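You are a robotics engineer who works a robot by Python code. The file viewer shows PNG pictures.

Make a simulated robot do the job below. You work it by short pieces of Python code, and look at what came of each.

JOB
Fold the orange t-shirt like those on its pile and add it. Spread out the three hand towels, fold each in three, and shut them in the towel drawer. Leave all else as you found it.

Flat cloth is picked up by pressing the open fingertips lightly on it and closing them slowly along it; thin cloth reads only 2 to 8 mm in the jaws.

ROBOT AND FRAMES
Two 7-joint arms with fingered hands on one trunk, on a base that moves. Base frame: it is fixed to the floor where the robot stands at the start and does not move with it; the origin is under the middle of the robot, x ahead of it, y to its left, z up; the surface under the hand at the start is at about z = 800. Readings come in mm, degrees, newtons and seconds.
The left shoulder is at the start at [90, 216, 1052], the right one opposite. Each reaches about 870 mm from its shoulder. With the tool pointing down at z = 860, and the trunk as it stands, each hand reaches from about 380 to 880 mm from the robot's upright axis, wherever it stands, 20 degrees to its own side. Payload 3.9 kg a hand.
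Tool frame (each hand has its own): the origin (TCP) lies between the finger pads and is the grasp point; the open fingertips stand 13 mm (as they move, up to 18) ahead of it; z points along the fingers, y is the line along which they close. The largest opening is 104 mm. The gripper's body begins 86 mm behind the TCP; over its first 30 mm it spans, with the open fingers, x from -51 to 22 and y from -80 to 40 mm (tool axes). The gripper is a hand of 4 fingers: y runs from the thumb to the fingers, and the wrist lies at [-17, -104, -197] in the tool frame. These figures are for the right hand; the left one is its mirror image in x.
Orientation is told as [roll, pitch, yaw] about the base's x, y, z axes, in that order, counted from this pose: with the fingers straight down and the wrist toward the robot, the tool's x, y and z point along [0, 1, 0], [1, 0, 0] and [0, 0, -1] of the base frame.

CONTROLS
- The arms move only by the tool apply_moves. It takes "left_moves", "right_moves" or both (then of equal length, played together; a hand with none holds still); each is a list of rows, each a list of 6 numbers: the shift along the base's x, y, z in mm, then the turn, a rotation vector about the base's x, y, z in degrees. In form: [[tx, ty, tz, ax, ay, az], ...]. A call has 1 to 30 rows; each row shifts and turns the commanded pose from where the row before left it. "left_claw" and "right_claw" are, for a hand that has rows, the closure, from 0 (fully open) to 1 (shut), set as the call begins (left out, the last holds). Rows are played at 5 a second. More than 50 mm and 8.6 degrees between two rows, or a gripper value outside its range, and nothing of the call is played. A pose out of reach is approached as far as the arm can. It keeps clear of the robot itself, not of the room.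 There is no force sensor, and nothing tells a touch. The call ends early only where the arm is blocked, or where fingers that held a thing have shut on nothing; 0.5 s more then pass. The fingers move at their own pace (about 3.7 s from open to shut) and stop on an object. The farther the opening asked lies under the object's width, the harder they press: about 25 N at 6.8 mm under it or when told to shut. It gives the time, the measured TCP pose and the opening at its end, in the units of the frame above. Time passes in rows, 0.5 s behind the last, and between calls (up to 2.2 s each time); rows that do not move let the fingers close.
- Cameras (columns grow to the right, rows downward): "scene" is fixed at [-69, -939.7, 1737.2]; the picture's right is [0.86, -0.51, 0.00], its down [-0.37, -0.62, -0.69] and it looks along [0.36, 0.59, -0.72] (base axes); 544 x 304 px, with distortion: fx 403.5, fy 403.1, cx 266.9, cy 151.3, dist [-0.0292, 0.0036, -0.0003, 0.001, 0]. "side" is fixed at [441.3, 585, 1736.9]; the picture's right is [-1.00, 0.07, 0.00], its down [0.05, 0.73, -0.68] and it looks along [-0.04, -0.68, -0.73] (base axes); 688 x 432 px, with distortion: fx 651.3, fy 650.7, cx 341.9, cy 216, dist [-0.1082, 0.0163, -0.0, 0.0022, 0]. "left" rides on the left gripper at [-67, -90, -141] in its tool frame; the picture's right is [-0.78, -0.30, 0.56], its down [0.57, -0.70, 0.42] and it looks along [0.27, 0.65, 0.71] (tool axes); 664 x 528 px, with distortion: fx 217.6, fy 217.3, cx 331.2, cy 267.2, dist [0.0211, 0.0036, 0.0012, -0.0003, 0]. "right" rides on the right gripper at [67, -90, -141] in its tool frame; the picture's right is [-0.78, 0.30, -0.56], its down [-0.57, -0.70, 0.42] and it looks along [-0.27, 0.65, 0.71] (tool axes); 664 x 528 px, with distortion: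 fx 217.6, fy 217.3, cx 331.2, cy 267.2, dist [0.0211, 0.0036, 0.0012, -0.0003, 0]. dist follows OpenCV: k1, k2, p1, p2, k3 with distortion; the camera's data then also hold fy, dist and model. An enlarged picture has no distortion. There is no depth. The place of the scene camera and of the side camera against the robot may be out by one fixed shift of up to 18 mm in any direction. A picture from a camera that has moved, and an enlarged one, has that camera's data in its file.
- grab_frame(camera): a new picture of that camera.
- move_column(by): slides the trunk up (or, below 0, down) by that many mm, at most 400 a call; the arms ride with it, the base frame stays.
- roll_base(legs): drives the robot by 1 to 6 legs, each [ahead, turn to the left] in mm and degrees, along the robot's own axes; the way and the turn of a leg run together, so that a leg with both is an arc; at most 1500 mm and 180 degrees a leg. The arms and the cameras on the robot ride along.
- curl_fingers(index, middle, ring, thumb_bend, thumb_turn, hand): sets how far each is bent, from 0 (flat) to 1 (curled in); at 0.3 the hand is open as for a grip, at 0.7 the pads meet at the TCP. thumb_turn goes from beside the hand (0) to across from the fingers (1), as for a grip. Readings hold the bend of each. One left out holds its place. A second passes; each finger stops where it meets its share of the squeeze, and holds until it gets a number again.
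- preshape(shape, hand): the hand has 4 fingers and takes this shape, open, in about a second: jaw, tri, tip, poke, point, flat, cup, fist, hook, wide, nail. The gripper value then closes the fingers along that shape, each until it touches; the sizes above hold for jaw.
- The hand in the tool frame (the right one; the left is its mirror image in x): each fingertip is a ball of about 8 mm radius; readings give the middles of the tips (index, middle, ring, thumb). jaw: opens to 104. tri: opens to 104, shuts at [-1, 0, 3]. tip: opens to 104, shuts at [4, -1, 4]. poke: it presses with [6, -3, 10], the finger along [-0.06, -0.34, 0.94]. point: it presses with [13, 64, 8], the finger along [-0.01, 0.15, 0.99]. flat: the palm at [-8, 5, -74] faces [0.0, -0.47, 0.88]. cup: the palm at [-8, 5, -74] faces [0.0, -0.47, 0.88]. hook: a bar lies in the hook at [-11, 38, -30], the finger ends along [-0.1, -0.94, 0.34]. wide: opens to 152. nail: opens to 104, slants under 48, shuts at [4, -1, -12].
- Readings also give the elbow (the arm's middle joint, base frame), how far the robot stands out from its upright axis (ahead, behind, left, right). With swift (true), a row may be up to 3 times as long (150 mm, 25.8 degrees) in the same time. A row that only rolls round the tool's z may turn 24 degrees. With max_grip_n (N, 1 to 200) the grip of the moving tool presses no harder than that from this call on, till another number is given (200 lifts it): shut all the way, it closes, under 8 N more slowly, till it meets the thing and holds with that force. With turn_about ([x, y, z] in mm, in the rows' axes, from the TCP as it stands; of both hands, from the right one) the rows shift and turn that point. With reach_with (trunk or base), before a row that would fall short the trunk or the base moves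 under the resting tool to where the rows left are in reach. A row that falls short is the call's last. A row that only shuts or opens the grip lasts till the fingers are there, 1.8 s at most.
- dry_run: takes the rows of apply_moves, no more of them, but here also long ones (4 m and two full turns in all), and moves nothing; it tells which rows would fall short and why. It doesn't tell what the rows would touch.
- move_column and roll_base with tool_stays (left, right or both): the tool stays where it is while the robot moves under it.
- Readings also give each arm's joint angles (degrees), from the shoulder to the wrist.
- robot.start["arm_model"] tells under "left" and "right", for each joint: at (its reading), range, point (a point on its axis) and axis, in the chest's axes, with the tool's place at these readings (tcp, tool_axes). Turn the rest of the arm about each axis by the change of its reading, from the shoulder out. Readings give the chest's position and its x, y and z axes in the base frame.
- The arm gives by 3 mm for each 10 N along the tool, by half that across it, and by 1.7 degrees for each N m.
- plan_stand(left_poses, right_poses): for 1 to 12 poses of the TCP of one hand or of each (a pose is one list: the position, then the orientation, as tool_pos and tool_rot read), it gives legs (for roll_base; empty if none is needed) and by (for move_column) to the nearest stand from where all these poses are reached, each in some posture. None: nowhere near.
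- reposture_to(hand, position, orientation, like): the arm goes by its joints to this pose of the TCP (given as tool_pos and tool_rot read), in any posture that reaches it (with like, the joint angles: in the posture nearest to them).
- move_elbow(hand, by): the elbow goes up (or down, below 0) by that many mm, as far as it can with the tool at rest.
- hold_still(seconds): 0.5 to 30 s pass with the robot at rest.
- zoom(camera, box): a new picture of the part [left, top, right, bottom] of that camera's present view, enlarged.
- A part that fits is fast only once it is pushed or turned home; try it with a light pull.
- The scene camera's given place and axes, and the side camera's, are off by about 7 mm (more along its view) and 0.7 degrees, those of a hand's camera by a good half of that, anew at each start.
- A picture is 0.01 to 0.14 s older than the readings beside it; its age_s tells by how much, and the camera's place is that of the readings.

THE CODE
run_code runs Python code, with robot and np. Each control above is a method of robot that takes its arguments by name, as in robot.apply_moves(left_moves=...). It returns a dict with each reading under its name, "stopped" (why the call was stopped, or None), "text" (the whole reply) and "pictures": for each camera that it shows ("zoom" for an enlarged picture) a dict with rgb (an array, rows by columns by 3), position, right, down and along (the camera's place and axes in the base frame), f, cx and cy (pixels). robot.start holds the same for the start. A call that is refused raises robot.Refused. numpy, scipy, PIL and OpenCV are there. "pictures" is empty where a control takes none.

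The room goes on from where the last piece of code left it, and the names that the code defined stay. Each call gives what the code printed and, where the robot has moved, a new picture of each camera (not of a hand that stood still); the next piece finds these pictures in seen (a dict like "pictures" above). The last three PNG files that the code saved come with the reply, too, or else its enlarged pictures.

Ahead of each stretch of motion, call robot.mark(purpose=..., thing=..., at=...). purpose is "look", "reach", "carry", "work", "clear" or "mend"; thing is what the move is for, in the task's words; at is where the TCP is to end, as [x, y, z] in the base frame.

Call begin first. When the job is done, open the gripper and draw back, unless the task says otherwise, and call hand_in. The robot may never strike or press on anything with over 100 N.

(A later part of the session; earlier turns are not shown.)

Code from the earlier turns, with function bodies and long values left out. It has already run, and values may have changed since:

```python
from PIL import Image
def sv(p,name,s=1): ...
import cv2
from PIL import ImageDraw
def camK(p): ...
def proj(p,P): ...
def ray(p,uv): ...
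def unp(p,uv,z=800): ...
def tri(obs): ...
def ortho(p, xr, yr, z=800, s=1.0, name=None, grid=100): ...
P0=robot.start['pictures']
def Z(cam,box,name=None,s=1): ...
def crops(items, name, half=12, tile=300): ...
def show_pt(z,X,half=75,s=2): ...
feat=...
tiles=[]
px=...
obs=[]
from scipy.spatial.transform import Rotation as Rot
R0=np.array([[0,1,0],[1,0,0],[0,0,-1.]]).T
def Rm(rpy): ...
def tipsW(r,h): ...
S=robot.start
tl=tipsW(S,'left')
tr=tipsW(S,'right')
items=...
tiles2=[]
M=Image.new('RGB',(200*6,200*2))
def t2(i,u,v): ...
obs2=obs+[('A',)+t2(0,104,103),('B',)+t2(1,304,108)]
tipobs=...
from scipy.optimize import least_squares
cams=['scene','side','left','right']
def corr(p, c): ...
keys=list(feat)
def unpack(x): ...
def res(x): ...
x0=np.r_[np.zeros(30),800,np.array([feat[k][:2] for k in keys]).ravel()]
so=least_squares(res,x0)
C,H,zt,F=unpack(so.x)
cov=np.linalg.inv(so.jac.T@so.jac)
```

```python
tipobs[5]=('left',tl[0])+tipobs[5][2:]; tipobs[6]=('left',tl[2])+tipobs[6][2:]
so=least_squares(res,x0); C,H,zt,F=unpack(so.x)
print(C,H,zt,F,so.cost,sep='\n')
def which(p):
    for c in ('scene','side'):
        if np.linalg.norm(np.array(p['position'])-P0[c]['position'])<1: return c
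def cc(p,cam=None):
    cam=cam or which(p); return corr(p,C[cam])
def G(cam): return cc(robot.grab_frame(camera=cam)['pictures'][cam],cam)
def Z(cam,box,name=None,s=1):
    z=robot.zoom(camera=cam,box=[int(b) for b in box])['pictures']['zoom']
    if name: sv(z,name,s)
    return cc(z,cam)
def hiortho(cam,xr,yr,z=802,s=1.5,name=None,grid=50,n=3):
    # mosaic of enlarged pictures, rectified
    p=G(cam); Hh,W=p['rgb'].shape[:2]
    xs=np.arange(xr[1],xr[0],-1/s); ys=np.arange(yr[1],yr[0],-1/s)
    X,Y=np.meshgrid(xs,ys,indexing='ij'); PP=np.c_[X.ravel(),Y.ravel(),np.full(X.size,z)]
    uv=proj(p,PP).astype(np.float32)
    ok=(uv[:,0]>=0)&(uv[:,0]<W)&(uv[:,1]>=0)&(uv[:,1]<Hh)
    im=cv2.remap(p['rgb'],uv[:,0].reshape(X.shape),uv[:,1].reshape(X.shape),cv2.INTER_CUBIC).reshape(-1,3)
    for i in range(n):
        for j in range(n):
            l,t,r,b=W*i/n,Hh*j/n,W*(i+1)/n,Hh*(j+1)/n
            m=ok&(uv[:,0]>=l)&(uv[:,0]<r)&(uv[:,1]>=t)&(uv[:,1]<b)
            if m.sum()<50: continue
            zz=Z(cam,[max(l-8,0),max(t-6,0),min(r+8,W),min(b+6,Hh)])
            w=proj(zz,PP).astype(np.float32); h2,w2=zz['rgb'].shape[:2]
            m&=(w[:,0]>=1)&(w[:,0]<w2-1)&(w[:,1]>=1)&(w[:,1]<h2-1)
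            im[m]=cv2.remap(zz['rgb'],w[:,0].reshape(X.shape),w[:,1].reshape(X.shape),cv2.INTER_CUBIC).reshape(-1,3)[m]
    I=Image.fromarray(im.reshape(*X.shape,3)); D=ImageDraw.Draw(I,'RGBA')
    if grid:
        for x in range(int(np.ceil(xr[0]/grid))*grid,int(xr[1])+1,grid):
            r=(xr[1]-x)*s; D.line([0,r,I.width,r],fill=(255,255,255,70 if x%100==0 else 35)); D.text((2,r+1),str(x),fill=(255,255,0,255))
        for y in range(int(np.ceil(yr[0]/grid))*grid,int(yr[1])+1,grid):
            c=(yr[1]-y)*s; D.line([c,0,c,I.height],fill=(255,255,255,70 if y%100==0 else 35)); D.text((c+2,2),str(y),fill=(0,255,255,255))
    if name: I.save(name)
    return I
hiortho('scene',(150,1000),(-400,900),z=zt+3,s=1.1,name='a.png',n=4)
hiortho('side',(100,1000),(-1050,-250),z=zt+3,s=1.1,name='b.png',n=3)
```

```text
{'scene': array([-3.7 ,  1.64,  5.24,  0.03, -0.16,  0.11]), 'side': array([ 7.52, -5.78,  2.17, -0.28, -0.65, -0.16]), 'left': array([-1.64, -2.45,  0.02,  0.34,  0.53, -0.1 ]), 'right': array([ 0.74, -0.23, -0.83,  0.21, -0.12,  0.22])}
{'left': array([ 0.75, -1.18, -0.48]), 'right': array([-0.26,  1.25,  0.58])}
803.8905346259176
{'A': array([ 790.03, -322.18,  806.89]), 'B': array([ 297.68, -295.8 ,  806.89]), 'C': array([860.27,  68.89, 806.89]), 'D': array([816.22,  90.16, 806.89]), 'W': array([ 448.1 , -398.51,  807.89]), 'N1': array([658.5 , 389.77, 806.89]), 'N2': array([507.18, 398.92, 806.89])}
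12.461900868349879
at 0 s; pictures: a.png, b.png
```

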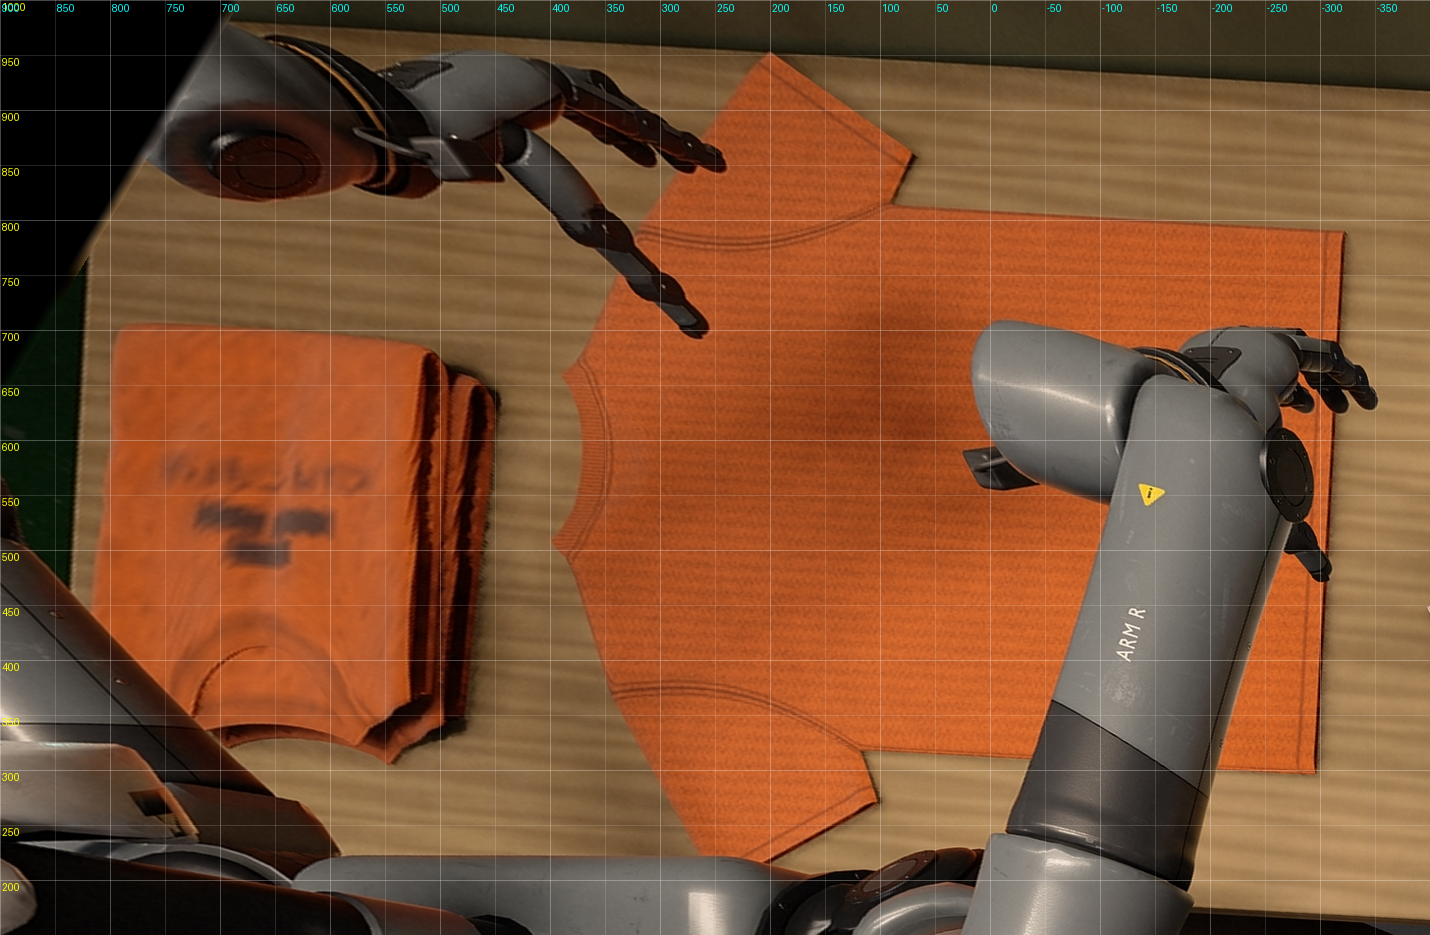

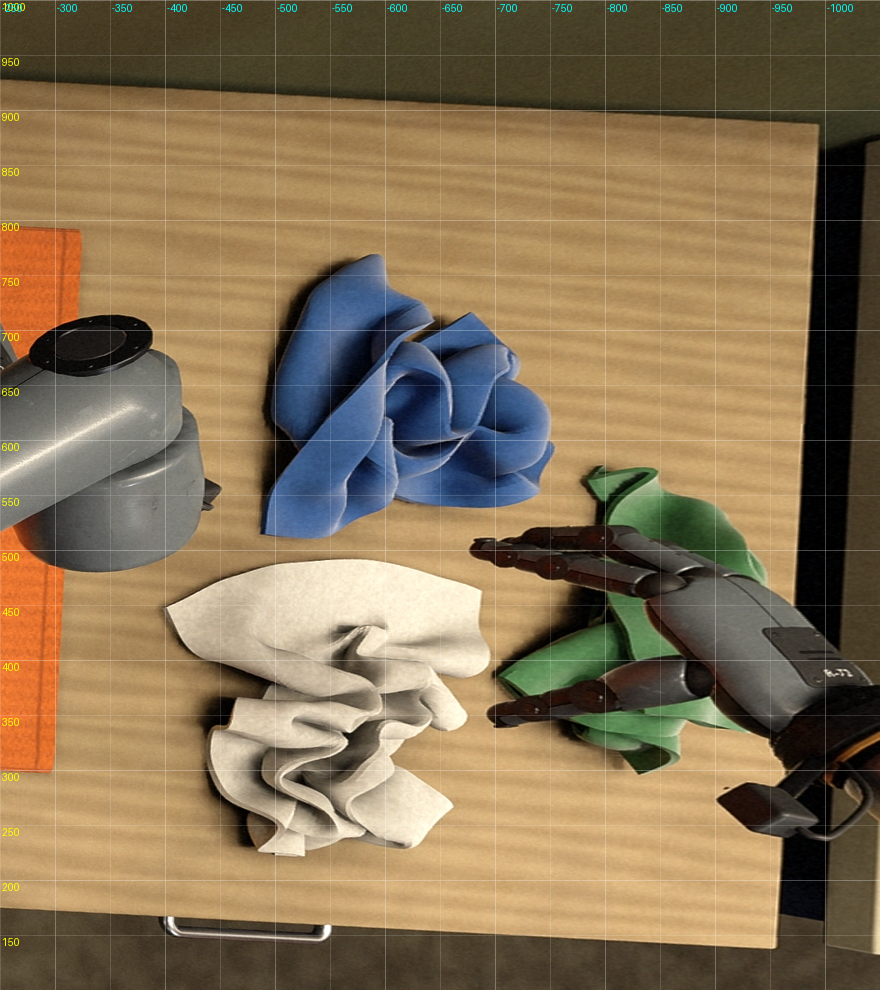

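```python
zs=Z('scene',[150,5,250,60]); zl=Z('left',[80,400,260,528])
print(zs['rgb'].shape,zl['rgb'].shape)
X,e=tri([(zs,(1115/2.2,330/2.2)),(zl,(648/1.5,210/1.5))]); print('top corner',X,e)
X,e=tri([(zs,(1105/2.2,378/2.2)),(zl,(722/1.5,230/1.5))]); print('lower corner',X,e)
for zz in (835,845):
  print(zz,unp(zs,np.array([(1115,330),(835,22),(322,545),(152,515),(57,335),(230,145),(600,75)])/2.2,zz))
print(unp(zs,np.array([(1110,435),(318,625)])/2.2,805))
hiortho('scene',(250,750),(400,850),z=845,s=2,name='a.png',n=6)
za=Z('scene',[195,214,335,304]); zb=Z('side',[380,60,520,200])
print('handle corner',tri([(za,(343/1.6,441/1.6)),(zb,(447/1.5,526/1.5))]))
for zz in (700,720,740): print(zz,unp(zb,np.array([(447,526),(413,338)])/1.5,zz))
ortho(cc(P0['left'],'left'),(450,750),(400,850),z=845,s=2,name='b.png',grid=50)
```

```text
(307, 544, 3) (524, 664, 3)
top corner [662.1 478.9 829.7] [0.9, 0.9]
lower corner [647.6 458.4 819.6] [3.7, 3.7]
835 [[657.  469.  835. ]
 [675.4 734.6 835. ]
 [354.8 482.  835. ]
 [311.7 529.7 835. ]
 [325.5 661.5 835. ]
 [431.6 762.6 835. ]
 [576.7 741.8 835. ]]
845 [[648.9 453.4 845. ]
 [667.1 715.9 845. ]
 [350.1 466.2 845. ]
 [307.4 513.4 845. ]
 [321.1 643.7 845. ]
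 [426.  743.6 845. ]
 [569.5 723.1 845. ]]
[[644.1 451.6 805. ]
 [348.5 482.6 805. ]]
handle corner (array([ 125.2, -516.2,  703.2]), [1.4, 1.4])
700 [[ 122.9 -519.1  700. ]
 [ 115.3 -669.7  700. ]]
720 [[ 128.9 -497.9  720. ]
 [ 121.4 -645.6  720. ]]
740 [[ 134.9 -476.8  740. ]
 [ 127.5 -621.6  740. ]]
at 0 s; pictures: a.png, b.png
```

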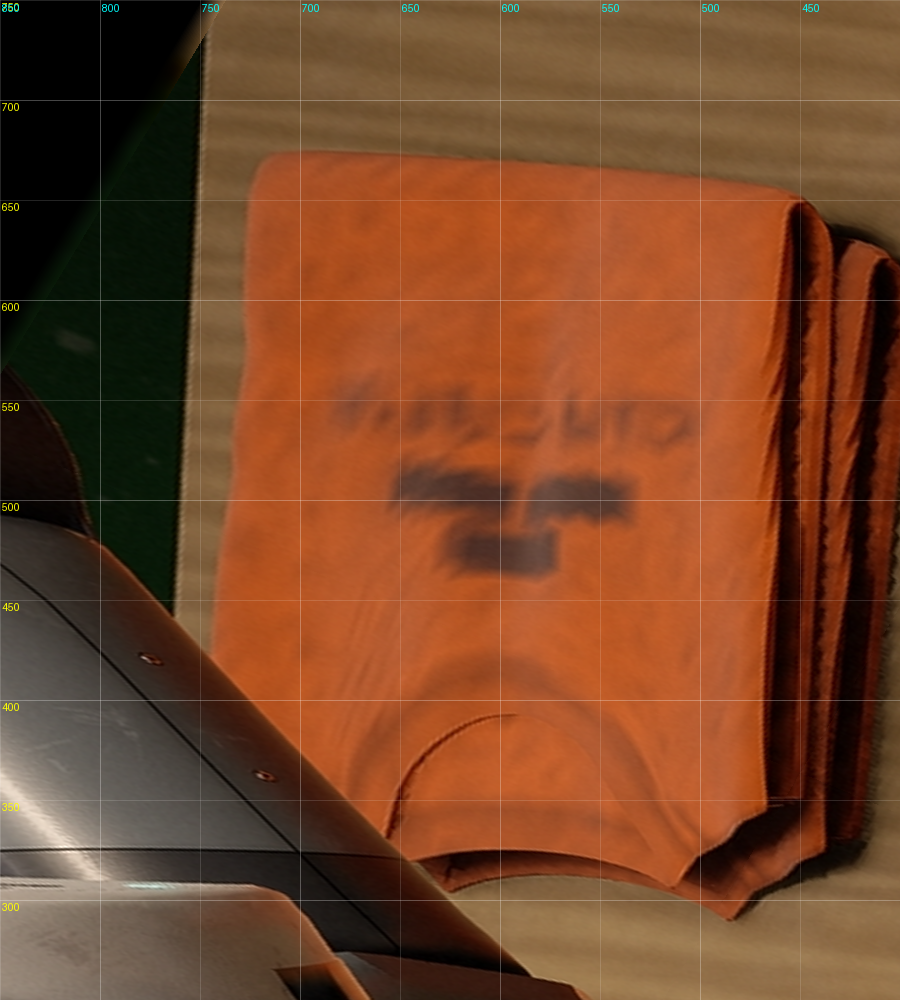

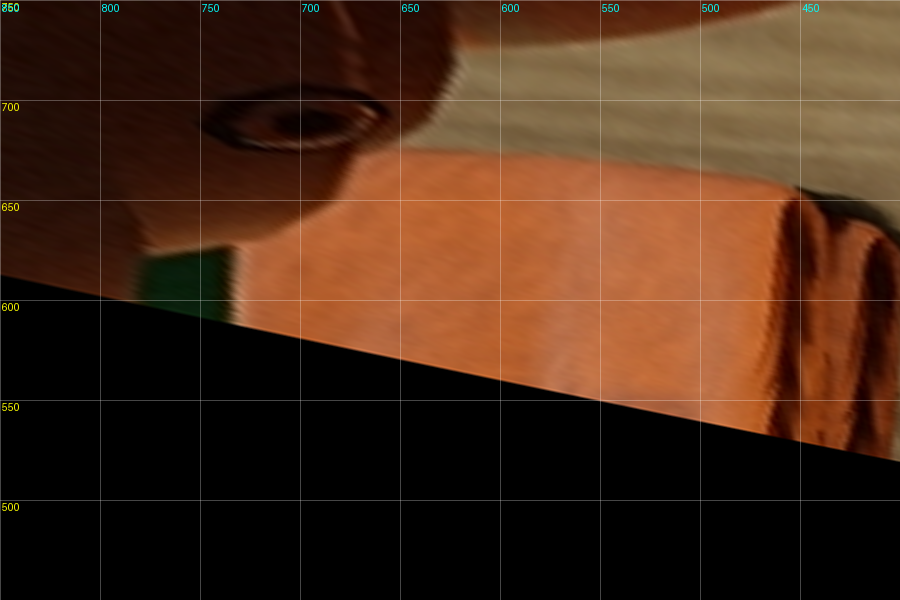

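```python
AM=S['arm_model']
def fk(h,q,full=False):
    m=AM[h]; T=np.eye(4); pts=[];axs=[]
    for i in range(7):
        a=np.array(m['axis'][i]);a/=np.linalg.norm(a);p=np.array(m['point'][i])
        pts.append(T[:3,:3]@p+T[:3,3]);axs.append(T[:3,:3]@a)
        th=np.radians(q[i]-m['at'][i]);Kx=np.array([[0,-a[2],a[1]],[a[2],0,-a[0]],[-a[1],a[0],0]])
        R=np.eye(3)+np.sin(th)*Kx+(1-np.cos(th))*Kx@Kx
        E=np.eye(4);E[:3,:3]=R;E[:3,3]=p-R@p;T=T@E
    P=T[:3,:3]@np.array(m['tcp'])+T[:3,3]; R=T[:3,:3]@np.array(m['tool_axes']).T
    return (P,R,np.array(pts),np.array(axs)) if full else (P,R)
def Rz(d): return Rot.from_euler('z',d,degrees=True).as_matrix()
def ik(h,P,R,stand,q0,it=60):
    # stand: x,y,heading,chest z
    Rc=Rz(stand[2]); Pc=Rc.T@(np.array(P,float)-[stand[0],stand[1],stand[3]]); Rt=Rc.T@R
    lo,hi=np.array(AM[h]['range']).T; lo=lo+3;hi=hi-3; q=np.clip(np.array(q0,float),lo,hi)
    for k in range(it):
        p,r,pts,axs=fk(h,q,True)
        e=np.r_[(Pc-p)/200,Rot.from_matrix(Rt@r.T).as_rotvec()]
        if np.linalg.norm(e)<1e-3: break
        J=np.r_[np.cross(axs,p-pts).T/200,axs.T]
        w=np.ones(7)
        for _ in range(2):
            Jw=J*w; dq=np.degrees(w*(Jw.T@np.linalg.solve(Jw@Jw.T+0.003*np.eye(6),e)))
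            w=np.where(((q+dq>hi)&(dq>0)&(q>hi-1))|((q+dq<lo)&(dq<0)&(q<lo+1)),0,w)
        dq*=min(1,20/max(1e-9,abs(dq).max())); q=np.clip(q+dq,lo,hi)
    p,r,pts,axs=fk(h,q,True)
    return q,np.linalg.norm(Pc-p),np.degrees(np.linalg.norm(Rot.from_matrix(Rt@r.T).as_rotvec())),pts@Rc.T+[stand[0],stand[1],stand[3]]
ql=S['left_joint angles'];qr=S['right_joint angles']
for bx in (0,50,100):
  for P,yaw in (((906,161,815),-3),((906,161,815),-30),((906,161,815),15)):
    q,e,er,pts=ik('left',P,Rm([0,0,yaw]),(bx,0,0,1029.5),ql);print(bx,P,yaw,q.round(),round(e,1),round(er,1))
  q,e,er,pts=ik('right',(775,-295,815),Rm([0,0,-3]),(bx,0,0,1029.5),qr);print('R',q.round(),round(e,1),round(er,1))
z1=Z('scene',[0,0,300,304],'a.png',2); z2=Z('side',[400,100,688,432],'b.png',1.5)
print(z1['rgb'].shape,z2['rgb'].shape)
```

```text
0 (906, 161, 815) -3 [  85.   19.  -82.    5.  -90.   37. -169.] 45.9 13.9
0 (906, 161, 815) -30 [  89.   35. -100.   30.  -85.   26. -169.] 56.8 30.3
0 (906, 161, 815) 15 [  84.   15.  -16.    5. -161.   49. -159.] 72.4 4.8
R [-63. 144.  34.  81. -29.   8. 169.] 102.9 15.4
50 (906, 161, 815) -3 [  85.   27.  -82.   18.  -90.   43. -168.] 20.3 6.8
50 (906, 161, 815) -30 [  84.   42.  -86.   40.  -95.   35. -169.] 52.4 26.3
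50 (906, 161, 815) 15 [  85.   16.  -15.    5. -161.   53. -159.] 27.6 1.7
R [-63. 144.  33.  82. -29.  10. 169.] 64.9 12.7
100 (906, 161, 815) -3 [  84.   34.  -80.   29.  -90.   49. -169.] 0.6 0.2
100 (906, 161, 815) -30 [  94.   47. -107.   53.  -77.   30. -169.] 26.7 19.5
100 (906, 161, 815) 15 [  85.   31.  -73.   29. -110.   57. -144.] 0.0 0.0
R [-63. 144.  38.  79. -33.  18. 169.] 52.0 13.4
(307, 544, 3) (433, 688, 3)
at 0 s; pictures: a.png, b.png
```

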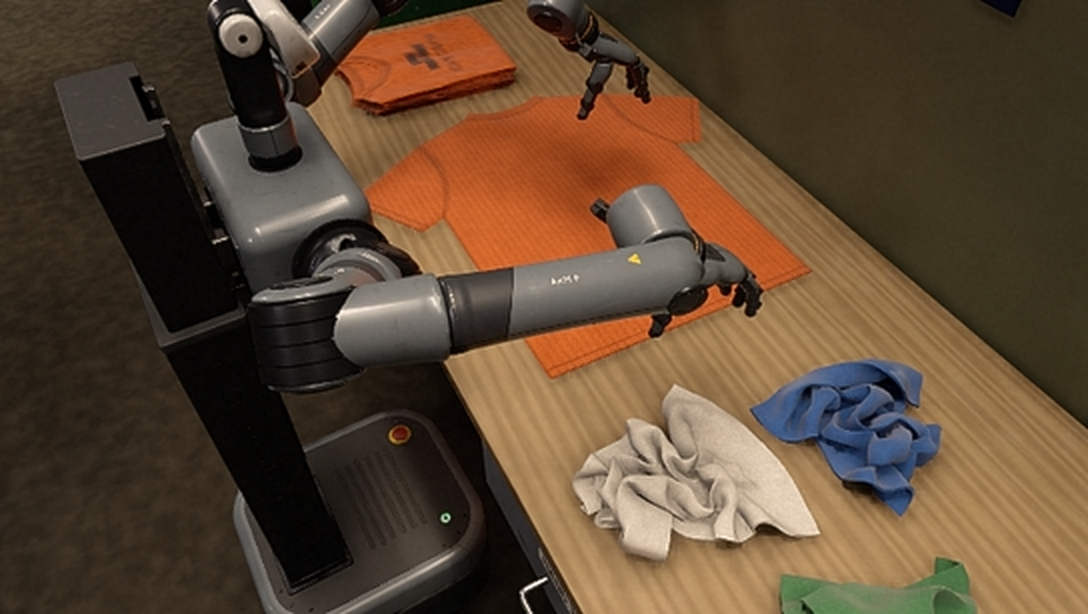

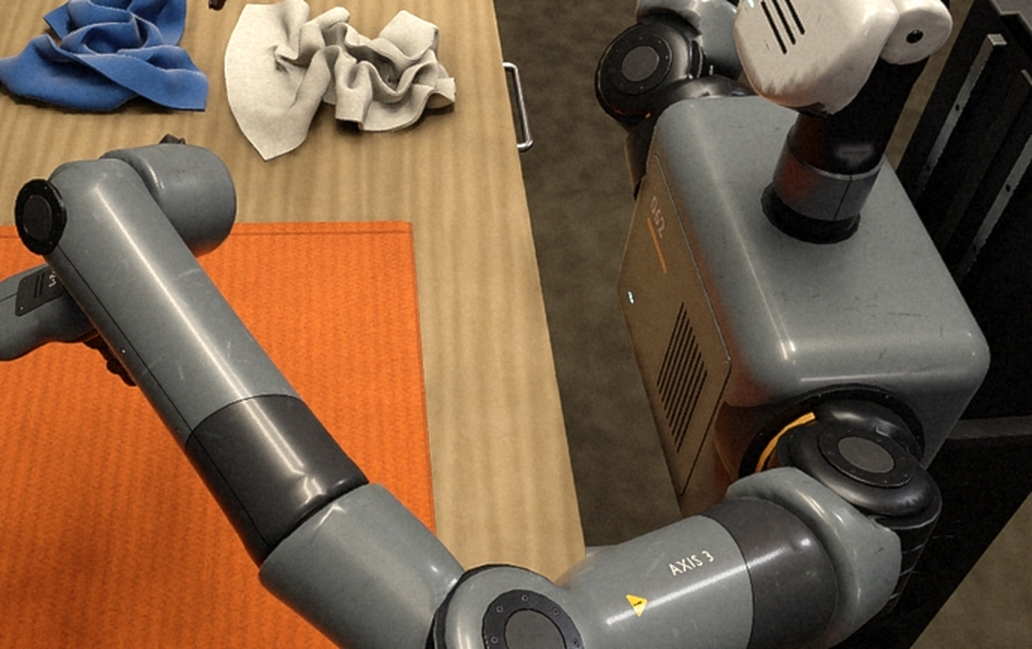

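```python
c,v=ray(z2,np.array([(655,155),(732,360),(683,495),(618,285)])/1.5)
for xx in (120,130,140,150):
    print(xx,(c+v*((xx-c[0])/v[:,0])[:,None]).round().tolist())
print(unp(z1,np.array([(400,434),(446,518),(385,412),(478,530),(240,500)])/2,250))
rng=np.random.default_rng(0)
def sols(h,P,R,stand,n=40):
    lo,hi=np.array(AM[h]['range']).T; out=[]
    for k in range(n):
        q,e,er,pts=ik(h,P,R,stand,rng.uniform(lo,hi),it=80)
        if e<1 and er<0.5: out.append((min((q-lo).min(),(hi-q).min()),q,pts[3]))
    out.sort(key=lambda t:-t[0]); return out
for m,q,el in sols('right',(775,-295,815),Rm([0,0,-3]),(50,0,0,1029.5))[:14]: print(round(m),q.round(),el.round())
def rowto(r,h,P,rpy):
    return list(np.array(P,float)-r[h+'_tool_pos'])+list(np.degrees(Rot.from_matrix(Rm(rpy)@Rm(r[h+'_tool_rot']).T).as_rotvec()))
print(robot.dry_run(right_moves=[rowto(S,'right',(775,-295,820),(0,0,-3))])['text'])
print(robot.dry_run(left_moves=[rowto(S,'left',(840,161,820),(0,0,-3))])['text'])
print(robot.plan_stand(left_poses=[[906,161,815,0,0,-3]],right_poses=[[775,-295,815,0,0,-3]])['text'])
```

```text
120 [[120.0, -142.0, 1038.0], [120.0, 76.0, 1044.0], [120.0, 80.0, 868.0], [120.0, -150.0, 862.0]]
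130 [[130.0, -119.0, 1060.0], [130.0, 92.0, 1066.0], [130.0, 96.0, 896.0], [130.0, -127.0, 890.0]]
140 [[140.0, -96.0, 1082.0], [140.0, 108.0, 1088.0], [140.0, 112.0, 924.0], [140.0, -103.0, 918.0]]
150 [[150.0, -73.0, 1105.0], [150.0, 124.0, 1110.0], [150.0, 128.0, 952.0], [150.0, -80.0, 946.0]]
[[ 153.3  125.8  250. ]
 [ 152.5 -114.1  250. ]
 [ 147.8  199.1  250. ]
 [ 196.5 -171.6  250. ]
 [-197.   143.2  250. ]]
58 [ 64.  64. -64.  86.  60. -57.  46.] [ 339. -428. 1016.]
41 [  92.   67. -106.   87.   74.  -39.   55.] [ 348. -411. 1110.]
31 [ 45.  16.   3.  76.  11. -84.   8.] [ 359. -273.  858.]
31 [ 45.  15.   5.  76.   9. -84.   8.] [ 359. -268.  858.]
31 [ 46.  11.   9.  75.   5. -84.   4.] [ 362. -251.  858.]
16 [108.  -7. 129.  64. -81. -49. -40.] [ 405. -103. 1088.]
16 [ 109.   61. -131.   87.   85.  -27.   59.] [ 358. -375. 1162.]
10 [  56.   56.  -38.   65. -120.   63. -162.] [ 346. -414.  981.]
9 [111.  -7. 138.  86. 114.  48. 111.] [ 401.  -95. 1098.]
8 [ 90. -15.  95.  66. -58. -64. -34.] [ 400.  -94. 1008.]
7 [112.  -6. 140.  86. 113.  47. 110.] [ 401.  -98. 1104.]
7 [  52.   52.  -28.   65. -127.   67. -165.] [ 346. -405.  957.]
6 [112.  -6. 141.  86. 112.  46. 110.] [ 401. -100. 1107.]
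5 [113.  -5. 142.  86. 112.  45. 110.] [ 401. -101. 1111.]
right hand would fall short: row 1 (row 1: joint 2, 7 at its end (1 is at the shoulder); short by 187.0 mm and 2.0 degrees; another posture of the arm reaches the last pose; with reach_with the robot looks for a place from which the rows are in reach)
right fingertips at the last pose, as now bent (base frame): [[834.0, -286.0, 817.0], [834.0, -309.0, 816.0], [832.0, -333.0, 820.0], [715.0, -292.0, 819.0]]
left hand would fall short: row 1 (row 1: joint 7 at its end (1 is at the shoulder); short by 33.0 mm and 0.0 degrees; no clear posture reaches the last pose from here; it does with the base 100.0 mm ahead and 0.0 to the left; it does with the tool turned by [20.0, -22.0, 0.0] degrees about the base axes; with reach_with the robot looks for a place from which the rows are in reach)
left fingertips at the last pose, as now bent (base frame): [[898.0, 146.0, 817.0], [900.0, 169.0, 816.0], [902.0, 193.0, 820.0], [780.0, 164.0, 819.0]]
legs: [[150.0, 0.0], [0.0, -15.0]]
by: 0.0
at 0 s; pictures: scene, side
```

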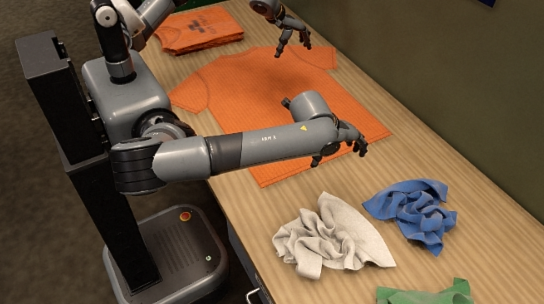

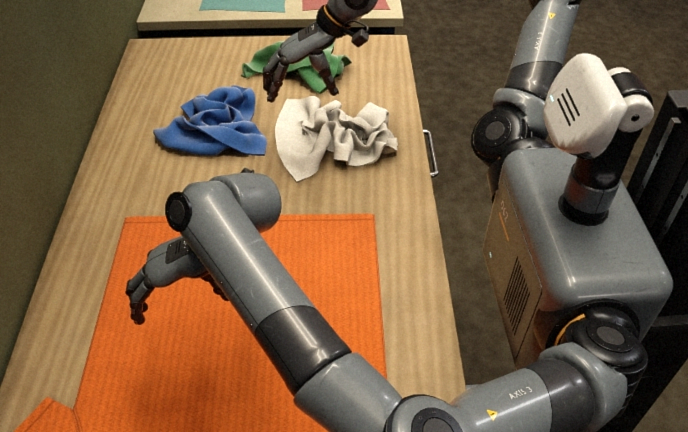

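```python
qB=[64,64,-64,86,60,-57,46]
for cz in (1000,1029.5,1080):
  for yaw,pitch in ((-3,0),(-30,0),(25,0),(-3,-10),(-3,-20)):
    q=qB;last=None
    for x in range(760,1000,5):
        q,e,er,pts=ik('left',(x,161,815),Rm([0,pitch,yaw]),(0,0,0,cz),q)
        if e>1 or er>0.5 or q[3]<15: break
        last=(x,q.round(),pts[3].round())
    print(cz,yaw,pitch,last)
print(Rm([0,-20,0]))
for x in (820,840,860):
    print(robot.plan_stand(left_poses=[[x,161,815,0,0,-3]])['text'])
```

```text
1000 -3 0 (835, array([ 85.,  22., -67.,  26.,  71., -54.,  21.]), array([ 381.,  217., 1005.]))
1000 -30 0 (815, array([ 85.,  26., -61.,  27.,  89., -57., -16.]), array([ 380.,  238., 1011.]))
1000 25 0 (830, array([ 90.,  16., -91.,  21.,  77., -60.,  56.]), array([ 379.,  180., 1010.]))
1000 -3 -10 (865, array([ 82.,  23., -69.,  30.,  65., -43.,  28.]), array([380., 229., 992.]))
1000 -3 -20 (895, array([ 85.,  19., -89.,  20.,  77., -26.,  32.]), array([379., 204., 987.]))
1029.5 -3 0 (835, array([ 84.,  18., -69.,  21.,  74., -51.,  19.]), array([ 380.,  203., 1023.]))
1029.5 -30 0 (815, array([ 84.,  22., -61.,  21.,  90., -54., -20.]), array([ 381.,  222., 1031.]))
1029.5 25 0 (830, array([  90.,   15., -101.,   21.,   85.,  -56.,   58.]), array([ 378.,  180., 1030.]))
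1029.5 -3 -10 (865, array([ 81.,  20., -71.,  25.,  66., -40.,  26.]), array([ 379.,  216., 1009.]))
1029.5 -3 -20 (890, array([ 79.,  19., -74.,  24.,  58., -27.,  36.]), array([376., 216., 994.]))
1080 -3 0 (830, array([ 80.,  18., -70.,  22.,  72., -47.,  21.]), array([ 377.,  206., 1049.]))
1080 -30 0 (810, array([ 79.,  22., -62.,  23.,  90., -50., -20.]), array([ 378.,  227., 1057.]))
1080 25 0 (825, array([  86.,   13., -104.,   21.,   85.,  -52.,   61.]), array([ 376.,  180., 1057.]))
1080 -3 -10 (860, array([ 80.,  17., -87.,  20.,  80., -32.,  27.]), array([ 376.,  203., 1044.]))
1080 -3 -20 (880, array([ 74.,  19., -76.,  26.,  51., -23.,  44.]), array([ 370.,  224., 1019.]))
[[ 0.    0.94  0.34]
 [ 1.    0.    0.  ]
 [ 0.    0.34 -0.94]]
legs: [[150.0, 0.0]]
by: 0.0
legs: [[150.0, 0.0]]
by: 0.0
legs: [[150.0, 0.0]]
by: 0.0
at 0 s; pictures: scene, side
```

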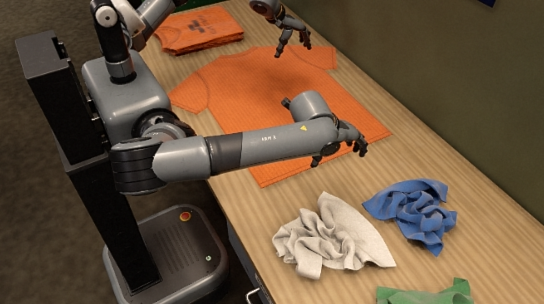

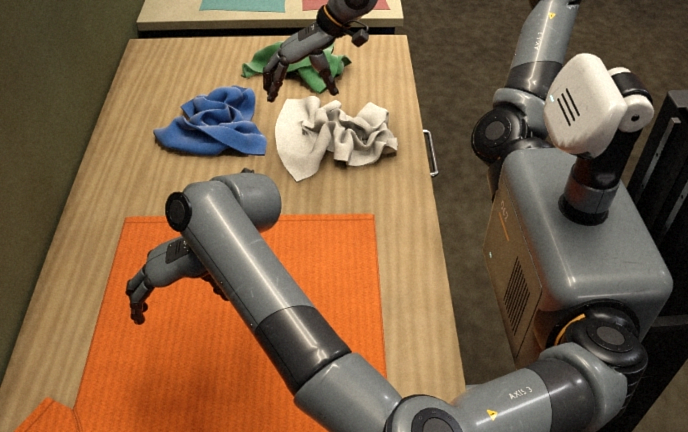

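```python
def gam(p,name,g=0.45,s=1.6):
    sv((255*(p['rgb']/255.)**g).astype(np.uint8),name,s)
z3=Z('scene',[100,150,300,304]); gam(z3,'a.png',s=2.2)
z4=Z('side',[440,230,600,400]); gam(z4,'b.png',0.6,s=2)
print(z3['rgb'].shape,z4['rgb'].shape)
```

```text
(307, 544, 3) (433, 688, 3)
at 0 s; pictures: a.png, b.png
```

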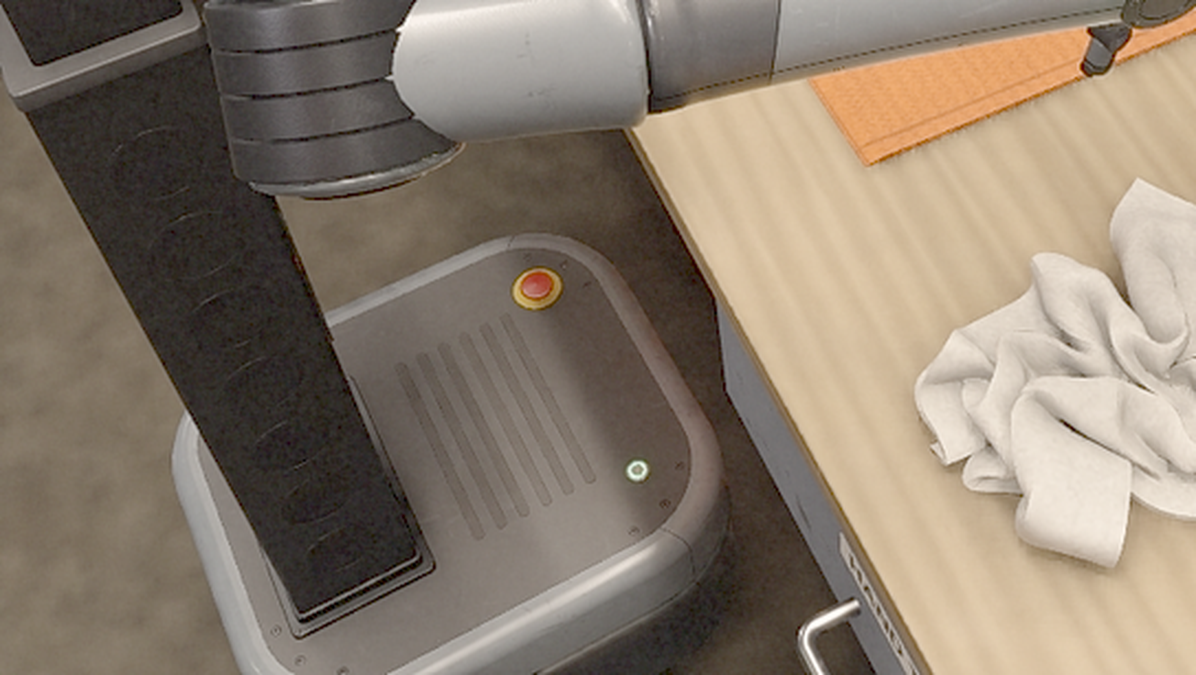

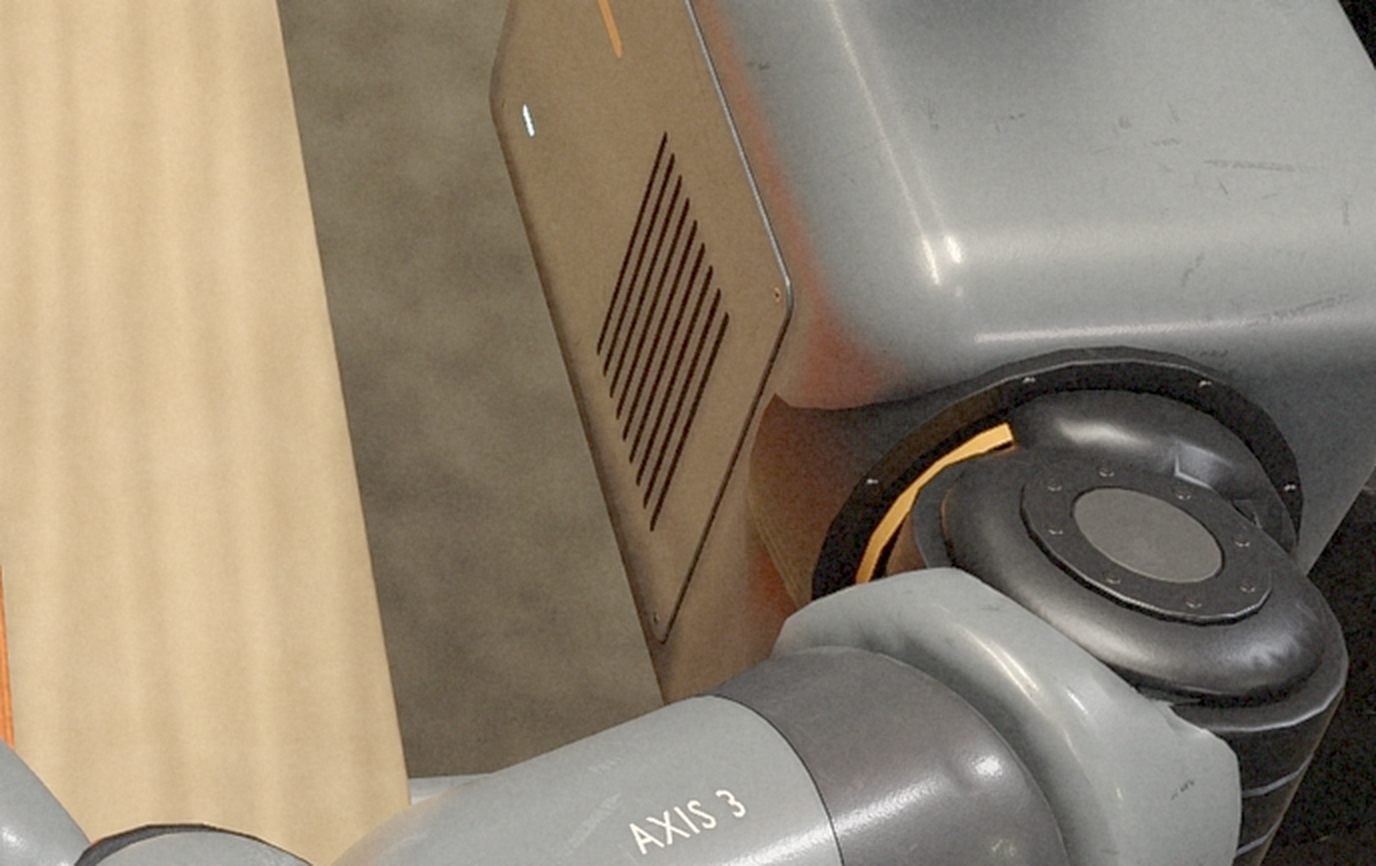

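```python
from scipy.spatial.transform import Slerp
from scipy.interpolate import CubicSpline,PchipInterpolator
last=dict(S); cmd={}
def sync(r,hands=('left','right')):
    global last
    last=r
    for h in hands: cmd[h]=(np.array(r[h+'_tool_pos'],float),Rm(r[h+'_tool_rot']))
sync(S)
def rep(r=None,tips=False):
    r=r or last
    print('t',r['time'],'stopped',r['stopped'],'base',r['robot x, y, heading'],'chest',r['chest position'])
    for h in ('left','right'):
        print(' ',h,r[h+'_tool_pos'],r[h+'_tool_rot'],'gap',r[h+'_finger_gap'],'q',np.round(r[h+'_joint angles']).astype(int).tolist(),'el',np.round(r[h+'_elbow']).astype(int).tolist())
        if tips: print('     bend',r[h+'_bend'],'tips',r[h+'_fingertips'],'cmd',cmd[h][0].round(1))
def asR(o): 
    o=np.array(o,float); return o if o.shape==(3,3) else Rm(o)
def mkrows(W,v=40,w=8,ease=True,smooth=True,start=None):
    # W: {hand:[(P,ori),...]} same count; returns rows and poses
    n=len(next(iter(W.values()))); D={}
    for h in W:
        s0=(start or cmd)[h]
        Ps=[s0[0]];Rs=[s0[1]]
        for P,o in W[h]:
            Ps.append(Ps[-1] if P is None else np.array(P,float)); Rs.append(Rs[-1] if o is None else asR(o))
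        D[h]=(np.array(Ps),Rot.from_matrix(np.array(Rs)))
    seg=np.max([np.maximum(np.linalg.norm(np.diff(D[h][0],axis=0),axis=1)/v,np.degrees((D[h][1][1:]*D[h][1][:-1].inv()).magnitude())/w) for h in W],axis=0)
    t=np.r_[0,np.cumsum(np.maximum(seg,1e-3))]; tt=np.linspace(0,t[-1],600); E={}
    for h in W:
        Pd=PchipInterpolator(t,D[h][0])(tt) if smooth and n>1 else np.array([np.interp(tt,t,D[h][0][:,k]) for k in range(3)]).T
        E[h]=(Pd,Slerp(t,D[h][1])(tt))
    ds=np.max([np.maximum(np.linalg.norm(np.diff(E[h][0],axis=0),axis=1)/v,np.degrees((E[h][1][1:]*E[h][1][:-1].inv()).magnitude())/w) for h in W],axis=0)
    s=np.r_[0,np.cumsum(ds+1e-9)]; L=s[-1]
    N=max(1,int(np.ceil(L-1e-6)))
    while True:
        wt=np.ones(N)
        if ease and N>=3: wt[0]=wt[-1]=0.5
        if wt.sum()>=L-1e-6: break
        N+=1
    ti=np.interp(np.r_[0,np.cumsum(wt)]/wt.sum()*L,s,tt); rows={};poses={}
    for h in W:
        Pd=np.array([np.interp(ti,tt,E[h][0][:,k]) for k in range(3)]).T; Rd=Slerp(t,D[h][1])(np.clip(ti,0,t[-1]))
        rows[h]=np.c_[np.diff(Pd,axis=0),np.degrees((Rd[1:]*Rd[:-1].inv()).as_rotvec())]
        poses[h]=(Pd[1:],Rd[1:].as_matrix())
    return rows,poses
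def play(rows,lc=None,rc=None,**kw):
    global last
    N=len(next(iter(rows.values())))
    for i in range(0,N,30):
        a={h+'_moves':np.round(rows[h][i:i+30],3).tolist() for h in rows}
        if i==0:
            if lc is not None: a['left_claw']=lc
            if rc is not None: a['right_claw']=rc
        r=robot.apply_moves(**a,**kw); last=r
        for h in rows:
            P,R=cmd[h]
            for row in rows[h][i:i+30]:
                P=P+row[:3]; R=Rot.from_rotvec(np.radians(row[3:])).as_matrix()@R
            cmd[h]=(P,R)
        if r['stopped'] or 'short' in r['text']:
            print('!!',r['text'][:600]); sync(r,list(rows)); return r
    return r
def go(L=None,R=None,v=40,w=8,lc=None,rc=None,dry=False,ease=True,smooth=True,**kw):
    W={}
    if L is not None: W['left']=L
    if R is not None: W['right']=R
    rows,poses=mkrows(W,v,w,ease,smooth)
    if dry:
        n=len(next(iter(rows.values())))
        print(n,'rows:',robot.dry_run(**{h+'_moves':np.round(rows[h][:30],3).tolist() for h in rows})['text']); return rows,poses
    return play(rows,lc,rc,**kw)
# shirt frame
O=np.array([544,-309.]);U=np.array([np.sin(np.radians(3.2)),np.cos(np.radians(3.2))]);Wd=np.array([U[1],-U[0]])
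def sh(w,u,z): return np.r_[O+w*Wd+u*U,z]
gL=sh(338,488,0);gR=sh(238,30,0);print(gL,gR)
qL=ik('left',(gL[0]-125,gL[1],930),Rm([0,0,-8]),(0,0,0,1029.5),qB)
qR=ik('right',(gR[0]-125,gR[1],930),Rm([0,0,-3]),(0,0,0,1029.5),qB)
print(qL[:3],qR[:3])
robot.mark(purpose='reach',thing='orange t-shirt, far sleeve',at=[float(gL[0]),float(gL[1]),820])
r=robot.reposture_to(hand='left',position=[float(gL[0]-125),float(gL[1]),930],orientation=[0,0,-8],like=[float(a) for a in qL[0]]); sync(r); rep()
robot.mark(purpose='reach',thing='orange t-shirt, far hem corner',at=[float(gR[0]),float(gR[1]),820])
r=robot.reposture_to(hand='right',position=[float(gR[0]-125),float(gR[1]),930],orientation=[0,0,-3],like=[float(a) for a in qR[0]]); sync(r); rep()
print(r['text'])
```

```text
[908.71 159.37   0.  ] [ 783.3  -292.33    0.  ]
(array([ 83.43,  43.02, -63.47,  63.4 ,  69.32, -65.87,  31.54]), np.float64(0.09481379083145511), np.float64(0.014119370174076057)) (array([ 67.78,  78.41, -56.77, 104.33,  69.29, -68.42,  48.59]), np.float64(0.006883655099446549), np.float64(0.0012088910088953251))
t 4.4 stopped None base [-1.5, -2.2, -0.1] chest [0.1, -0.5, 1030.2]
  left [784.0, 159.5, 929.8] [-0.1, 0.1, -8.2] gap 103.8 q [81, 42, -59, 63, 67, -68, 30] el [363, 318, 1051]
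  right [427.5, -436.6, 1005.1] [-0.1, -0.3, 0.1] gap 103.8 q [51, 143, -58, 113, -45, 47, 166] el [-21, -428, 1212]
t 7.5 stopped None base [-1.5, -2.2, -0.1] chest [0.4, -0.4, 1028.7]
  left [784.4, 159.7, 929.4] [0.0, 0.1, -8.2] gap 103.8 q [82, 42, -59, 63, 67, -68, 30] el [363, 318, 1050]
  right [659.0, -292.6, 929.4] [0.0, -0.3, -3.0] gap 103.8 q [66, 78, -54, 104, 68, -69, 48] el [245, -464, 1063]
time: 7.5
left_tool_pos: [784.4, 159.7, 929.4]
left_tool_rot: [0.0, 0.1, -8.2]
left_finger_gap: 103.8
left_shape: jaw
left_bend: [0.3, 0.3, 0.3, 0.3, 0.98]
left_fingertips: [[-12.3, 58.8, 2.2], [10.7, 60.6, 4.1], [35.1, 60.2, -0.4], [-0.5, -59.8, 0.9]]
left_joint angles: [81.6, 41.8, -59.3, 62.9, 66.6, -67.7, 30.2]
left_elbow: [363.0, 318.0, 1049.9]
right_tool_pos: [659.0, -292.6, 929.4]
right_tool_rot: [0.0, -0.3, -3.0]
right_finger_gap: 103.8
right_shape: jaw
right_bend: [0.3, 0.3, 0.3, 0.3, 0.98]
right_fingertips: [[12.2, 58.9, 2.6], [-10.6, 60.2, 3.7], [-35.2, 59.7, 0.0], [0.2, -59.6, 0.5]]
right_joint angles: [66.0, 77.8, -54.5, 104.5, 68.3, -69.2, 48.5]
right_elbow: [244.9, -463.8, 1062.9]
trunk travel left (down, up): [-482.0, 458.0]
robot x, y, heading: [-1.5, -2.2, -0.1]
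stands out: [860.0, 240.0, 390.0, 530.0]
chest position: [0.4, -0.4, 1028.7]
chest axes: [[1.0, 0.0, -0.0004], [0.0, 1.0, 0.0], [0.0004, 0.0, 1.0]]
at 8 s; pictures: scene, right, left, side
```

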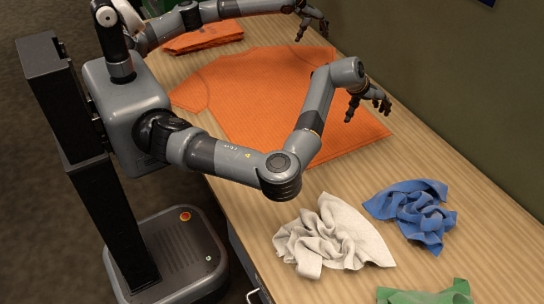

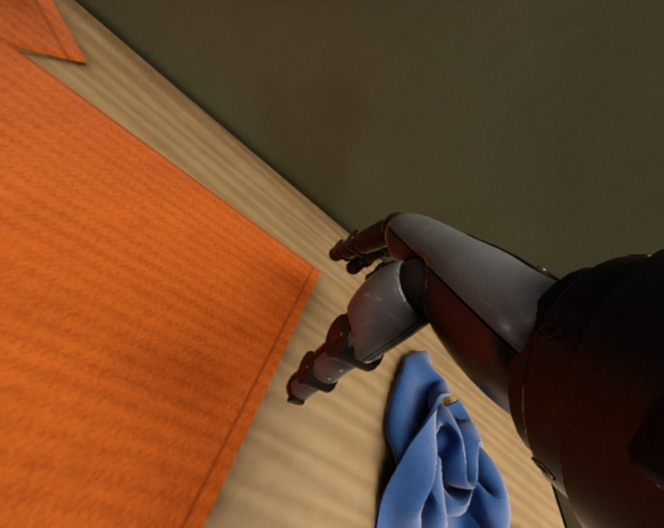

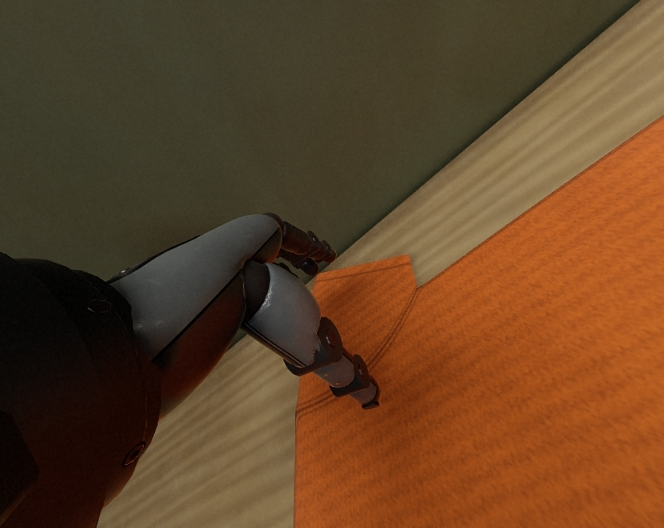

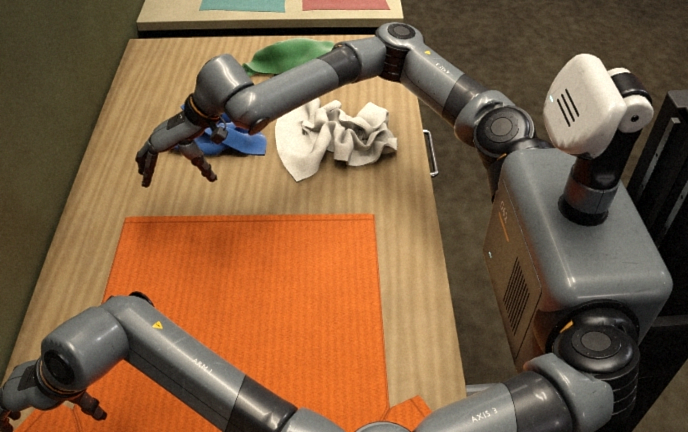

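```python
z5=Z('scene',[70,100,190,190]); sv(z5,'a.png',1.5)
r=go(L=[((792,160,865),(0,0,-10))],R=[((668,-292,865),(0,0,-3))],v=8,lc=0.6,rc=0.6); rep(tips=True)
```

```text
t 10.0 stopped None base [-1.5, -2.2, -0.1] chest [0.2, -0.4, 1027.6]
  left [791.1, 159.8, 864.3] [0.0, 0.2, -9.7] gap 41.8 q [77, 40, -62, 61, 66, -61, 29] el [363, 316, 1024]
     bend [0.54, 0.54, 0.54, 0.53, 1.0] tips [[-8.8, 28.9, 3.8], [11.0, 27.7, 4.5], [31.4, 29.5, -0.4], [0.6, -29.3, 2.9]] cmd [792. 160. 865.]
  right [667.2, -291.5, 864.8] [0.2, 0.2, -3.1] gap 41.8 q [61, 75, -57, 103, 62, -64, 51] el [249, -462, 1037]
     bend [0.54, 0.54, 0.54, 0.54, 1.0] tips [[9.9, 27.6, 3.5], [-11.2, 28.7, 3.7], [-32.3, 28.5, 0.8], [0.4, -30.1, 3.5]] cmd [ 668. -292.  865.]
at 10 s; pictures: scene, right, left, side, a.png
```

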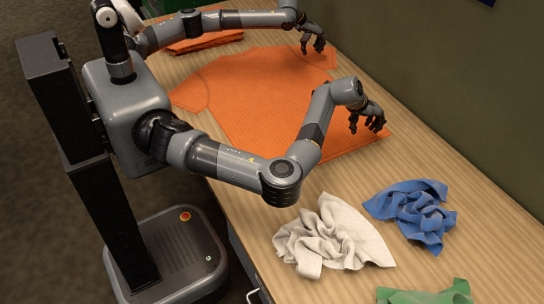

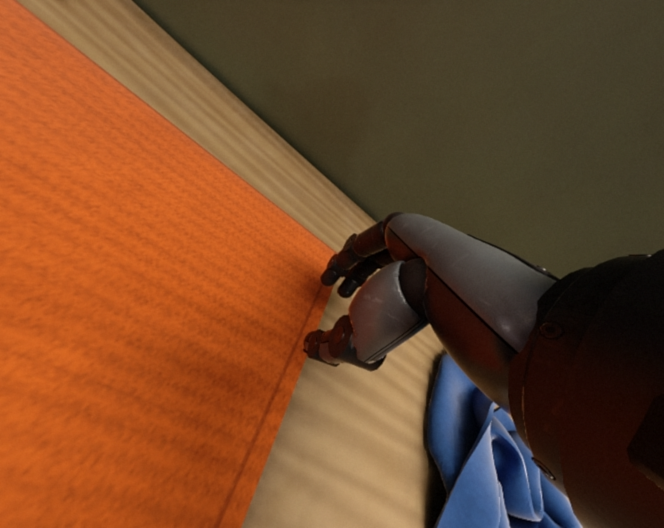

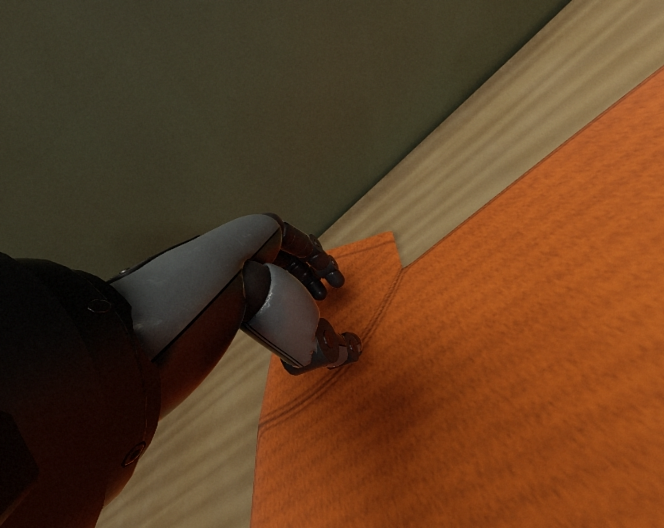

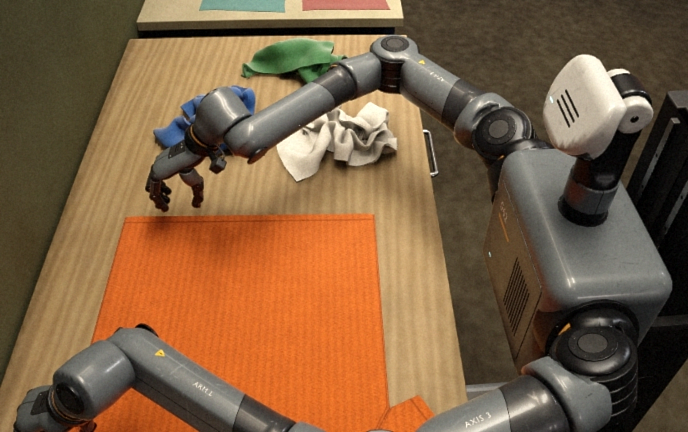

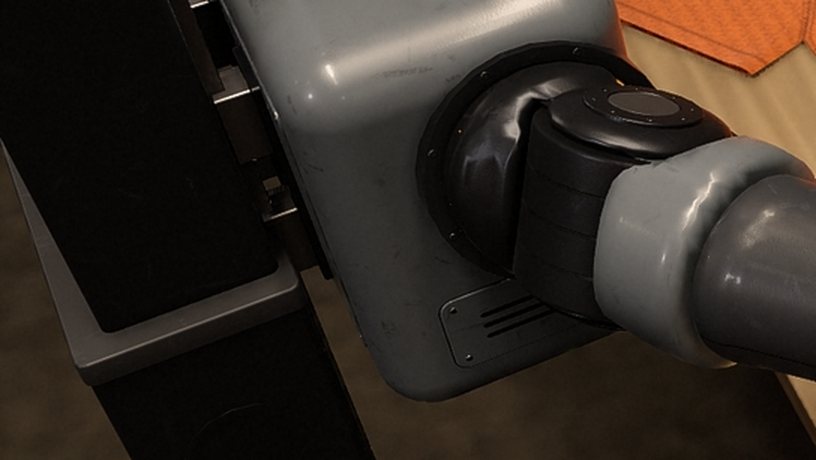

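```python
c,v=ray(z5,np.array([(520,372),(600,338)])/1.5)
for yy in (-120,-140,-150): print(yy,(c+v*((yy-c[1])/v[:,1])[:,None]).round().tolist())
Lp=cc(seen['left'],'left');Rp=cc(seen['right'],'right')
zL1=Z('left',[330,210,440,297]); sv(zL1,'a.png')
print(unp(Lp,[(392,232),(402,268)],806),unp(Rp,[(250,0)],806))
```

```text
-120 [[37.0, -120.0, 856.0], [84.0, -120.0, 857.0]]
-140 [[34.0, -140.0, 877.0], [81.0, -140.0, 878.0]]
-150 [[33.0, -150.0, 888.0], [79.0, -150.0, 889.0]]
[[859.5  72.2 806. ]
 [815.5  94.1 806. ]] [[1256.    75.4  806. ]]
at 10 s; pictures: a.png
```

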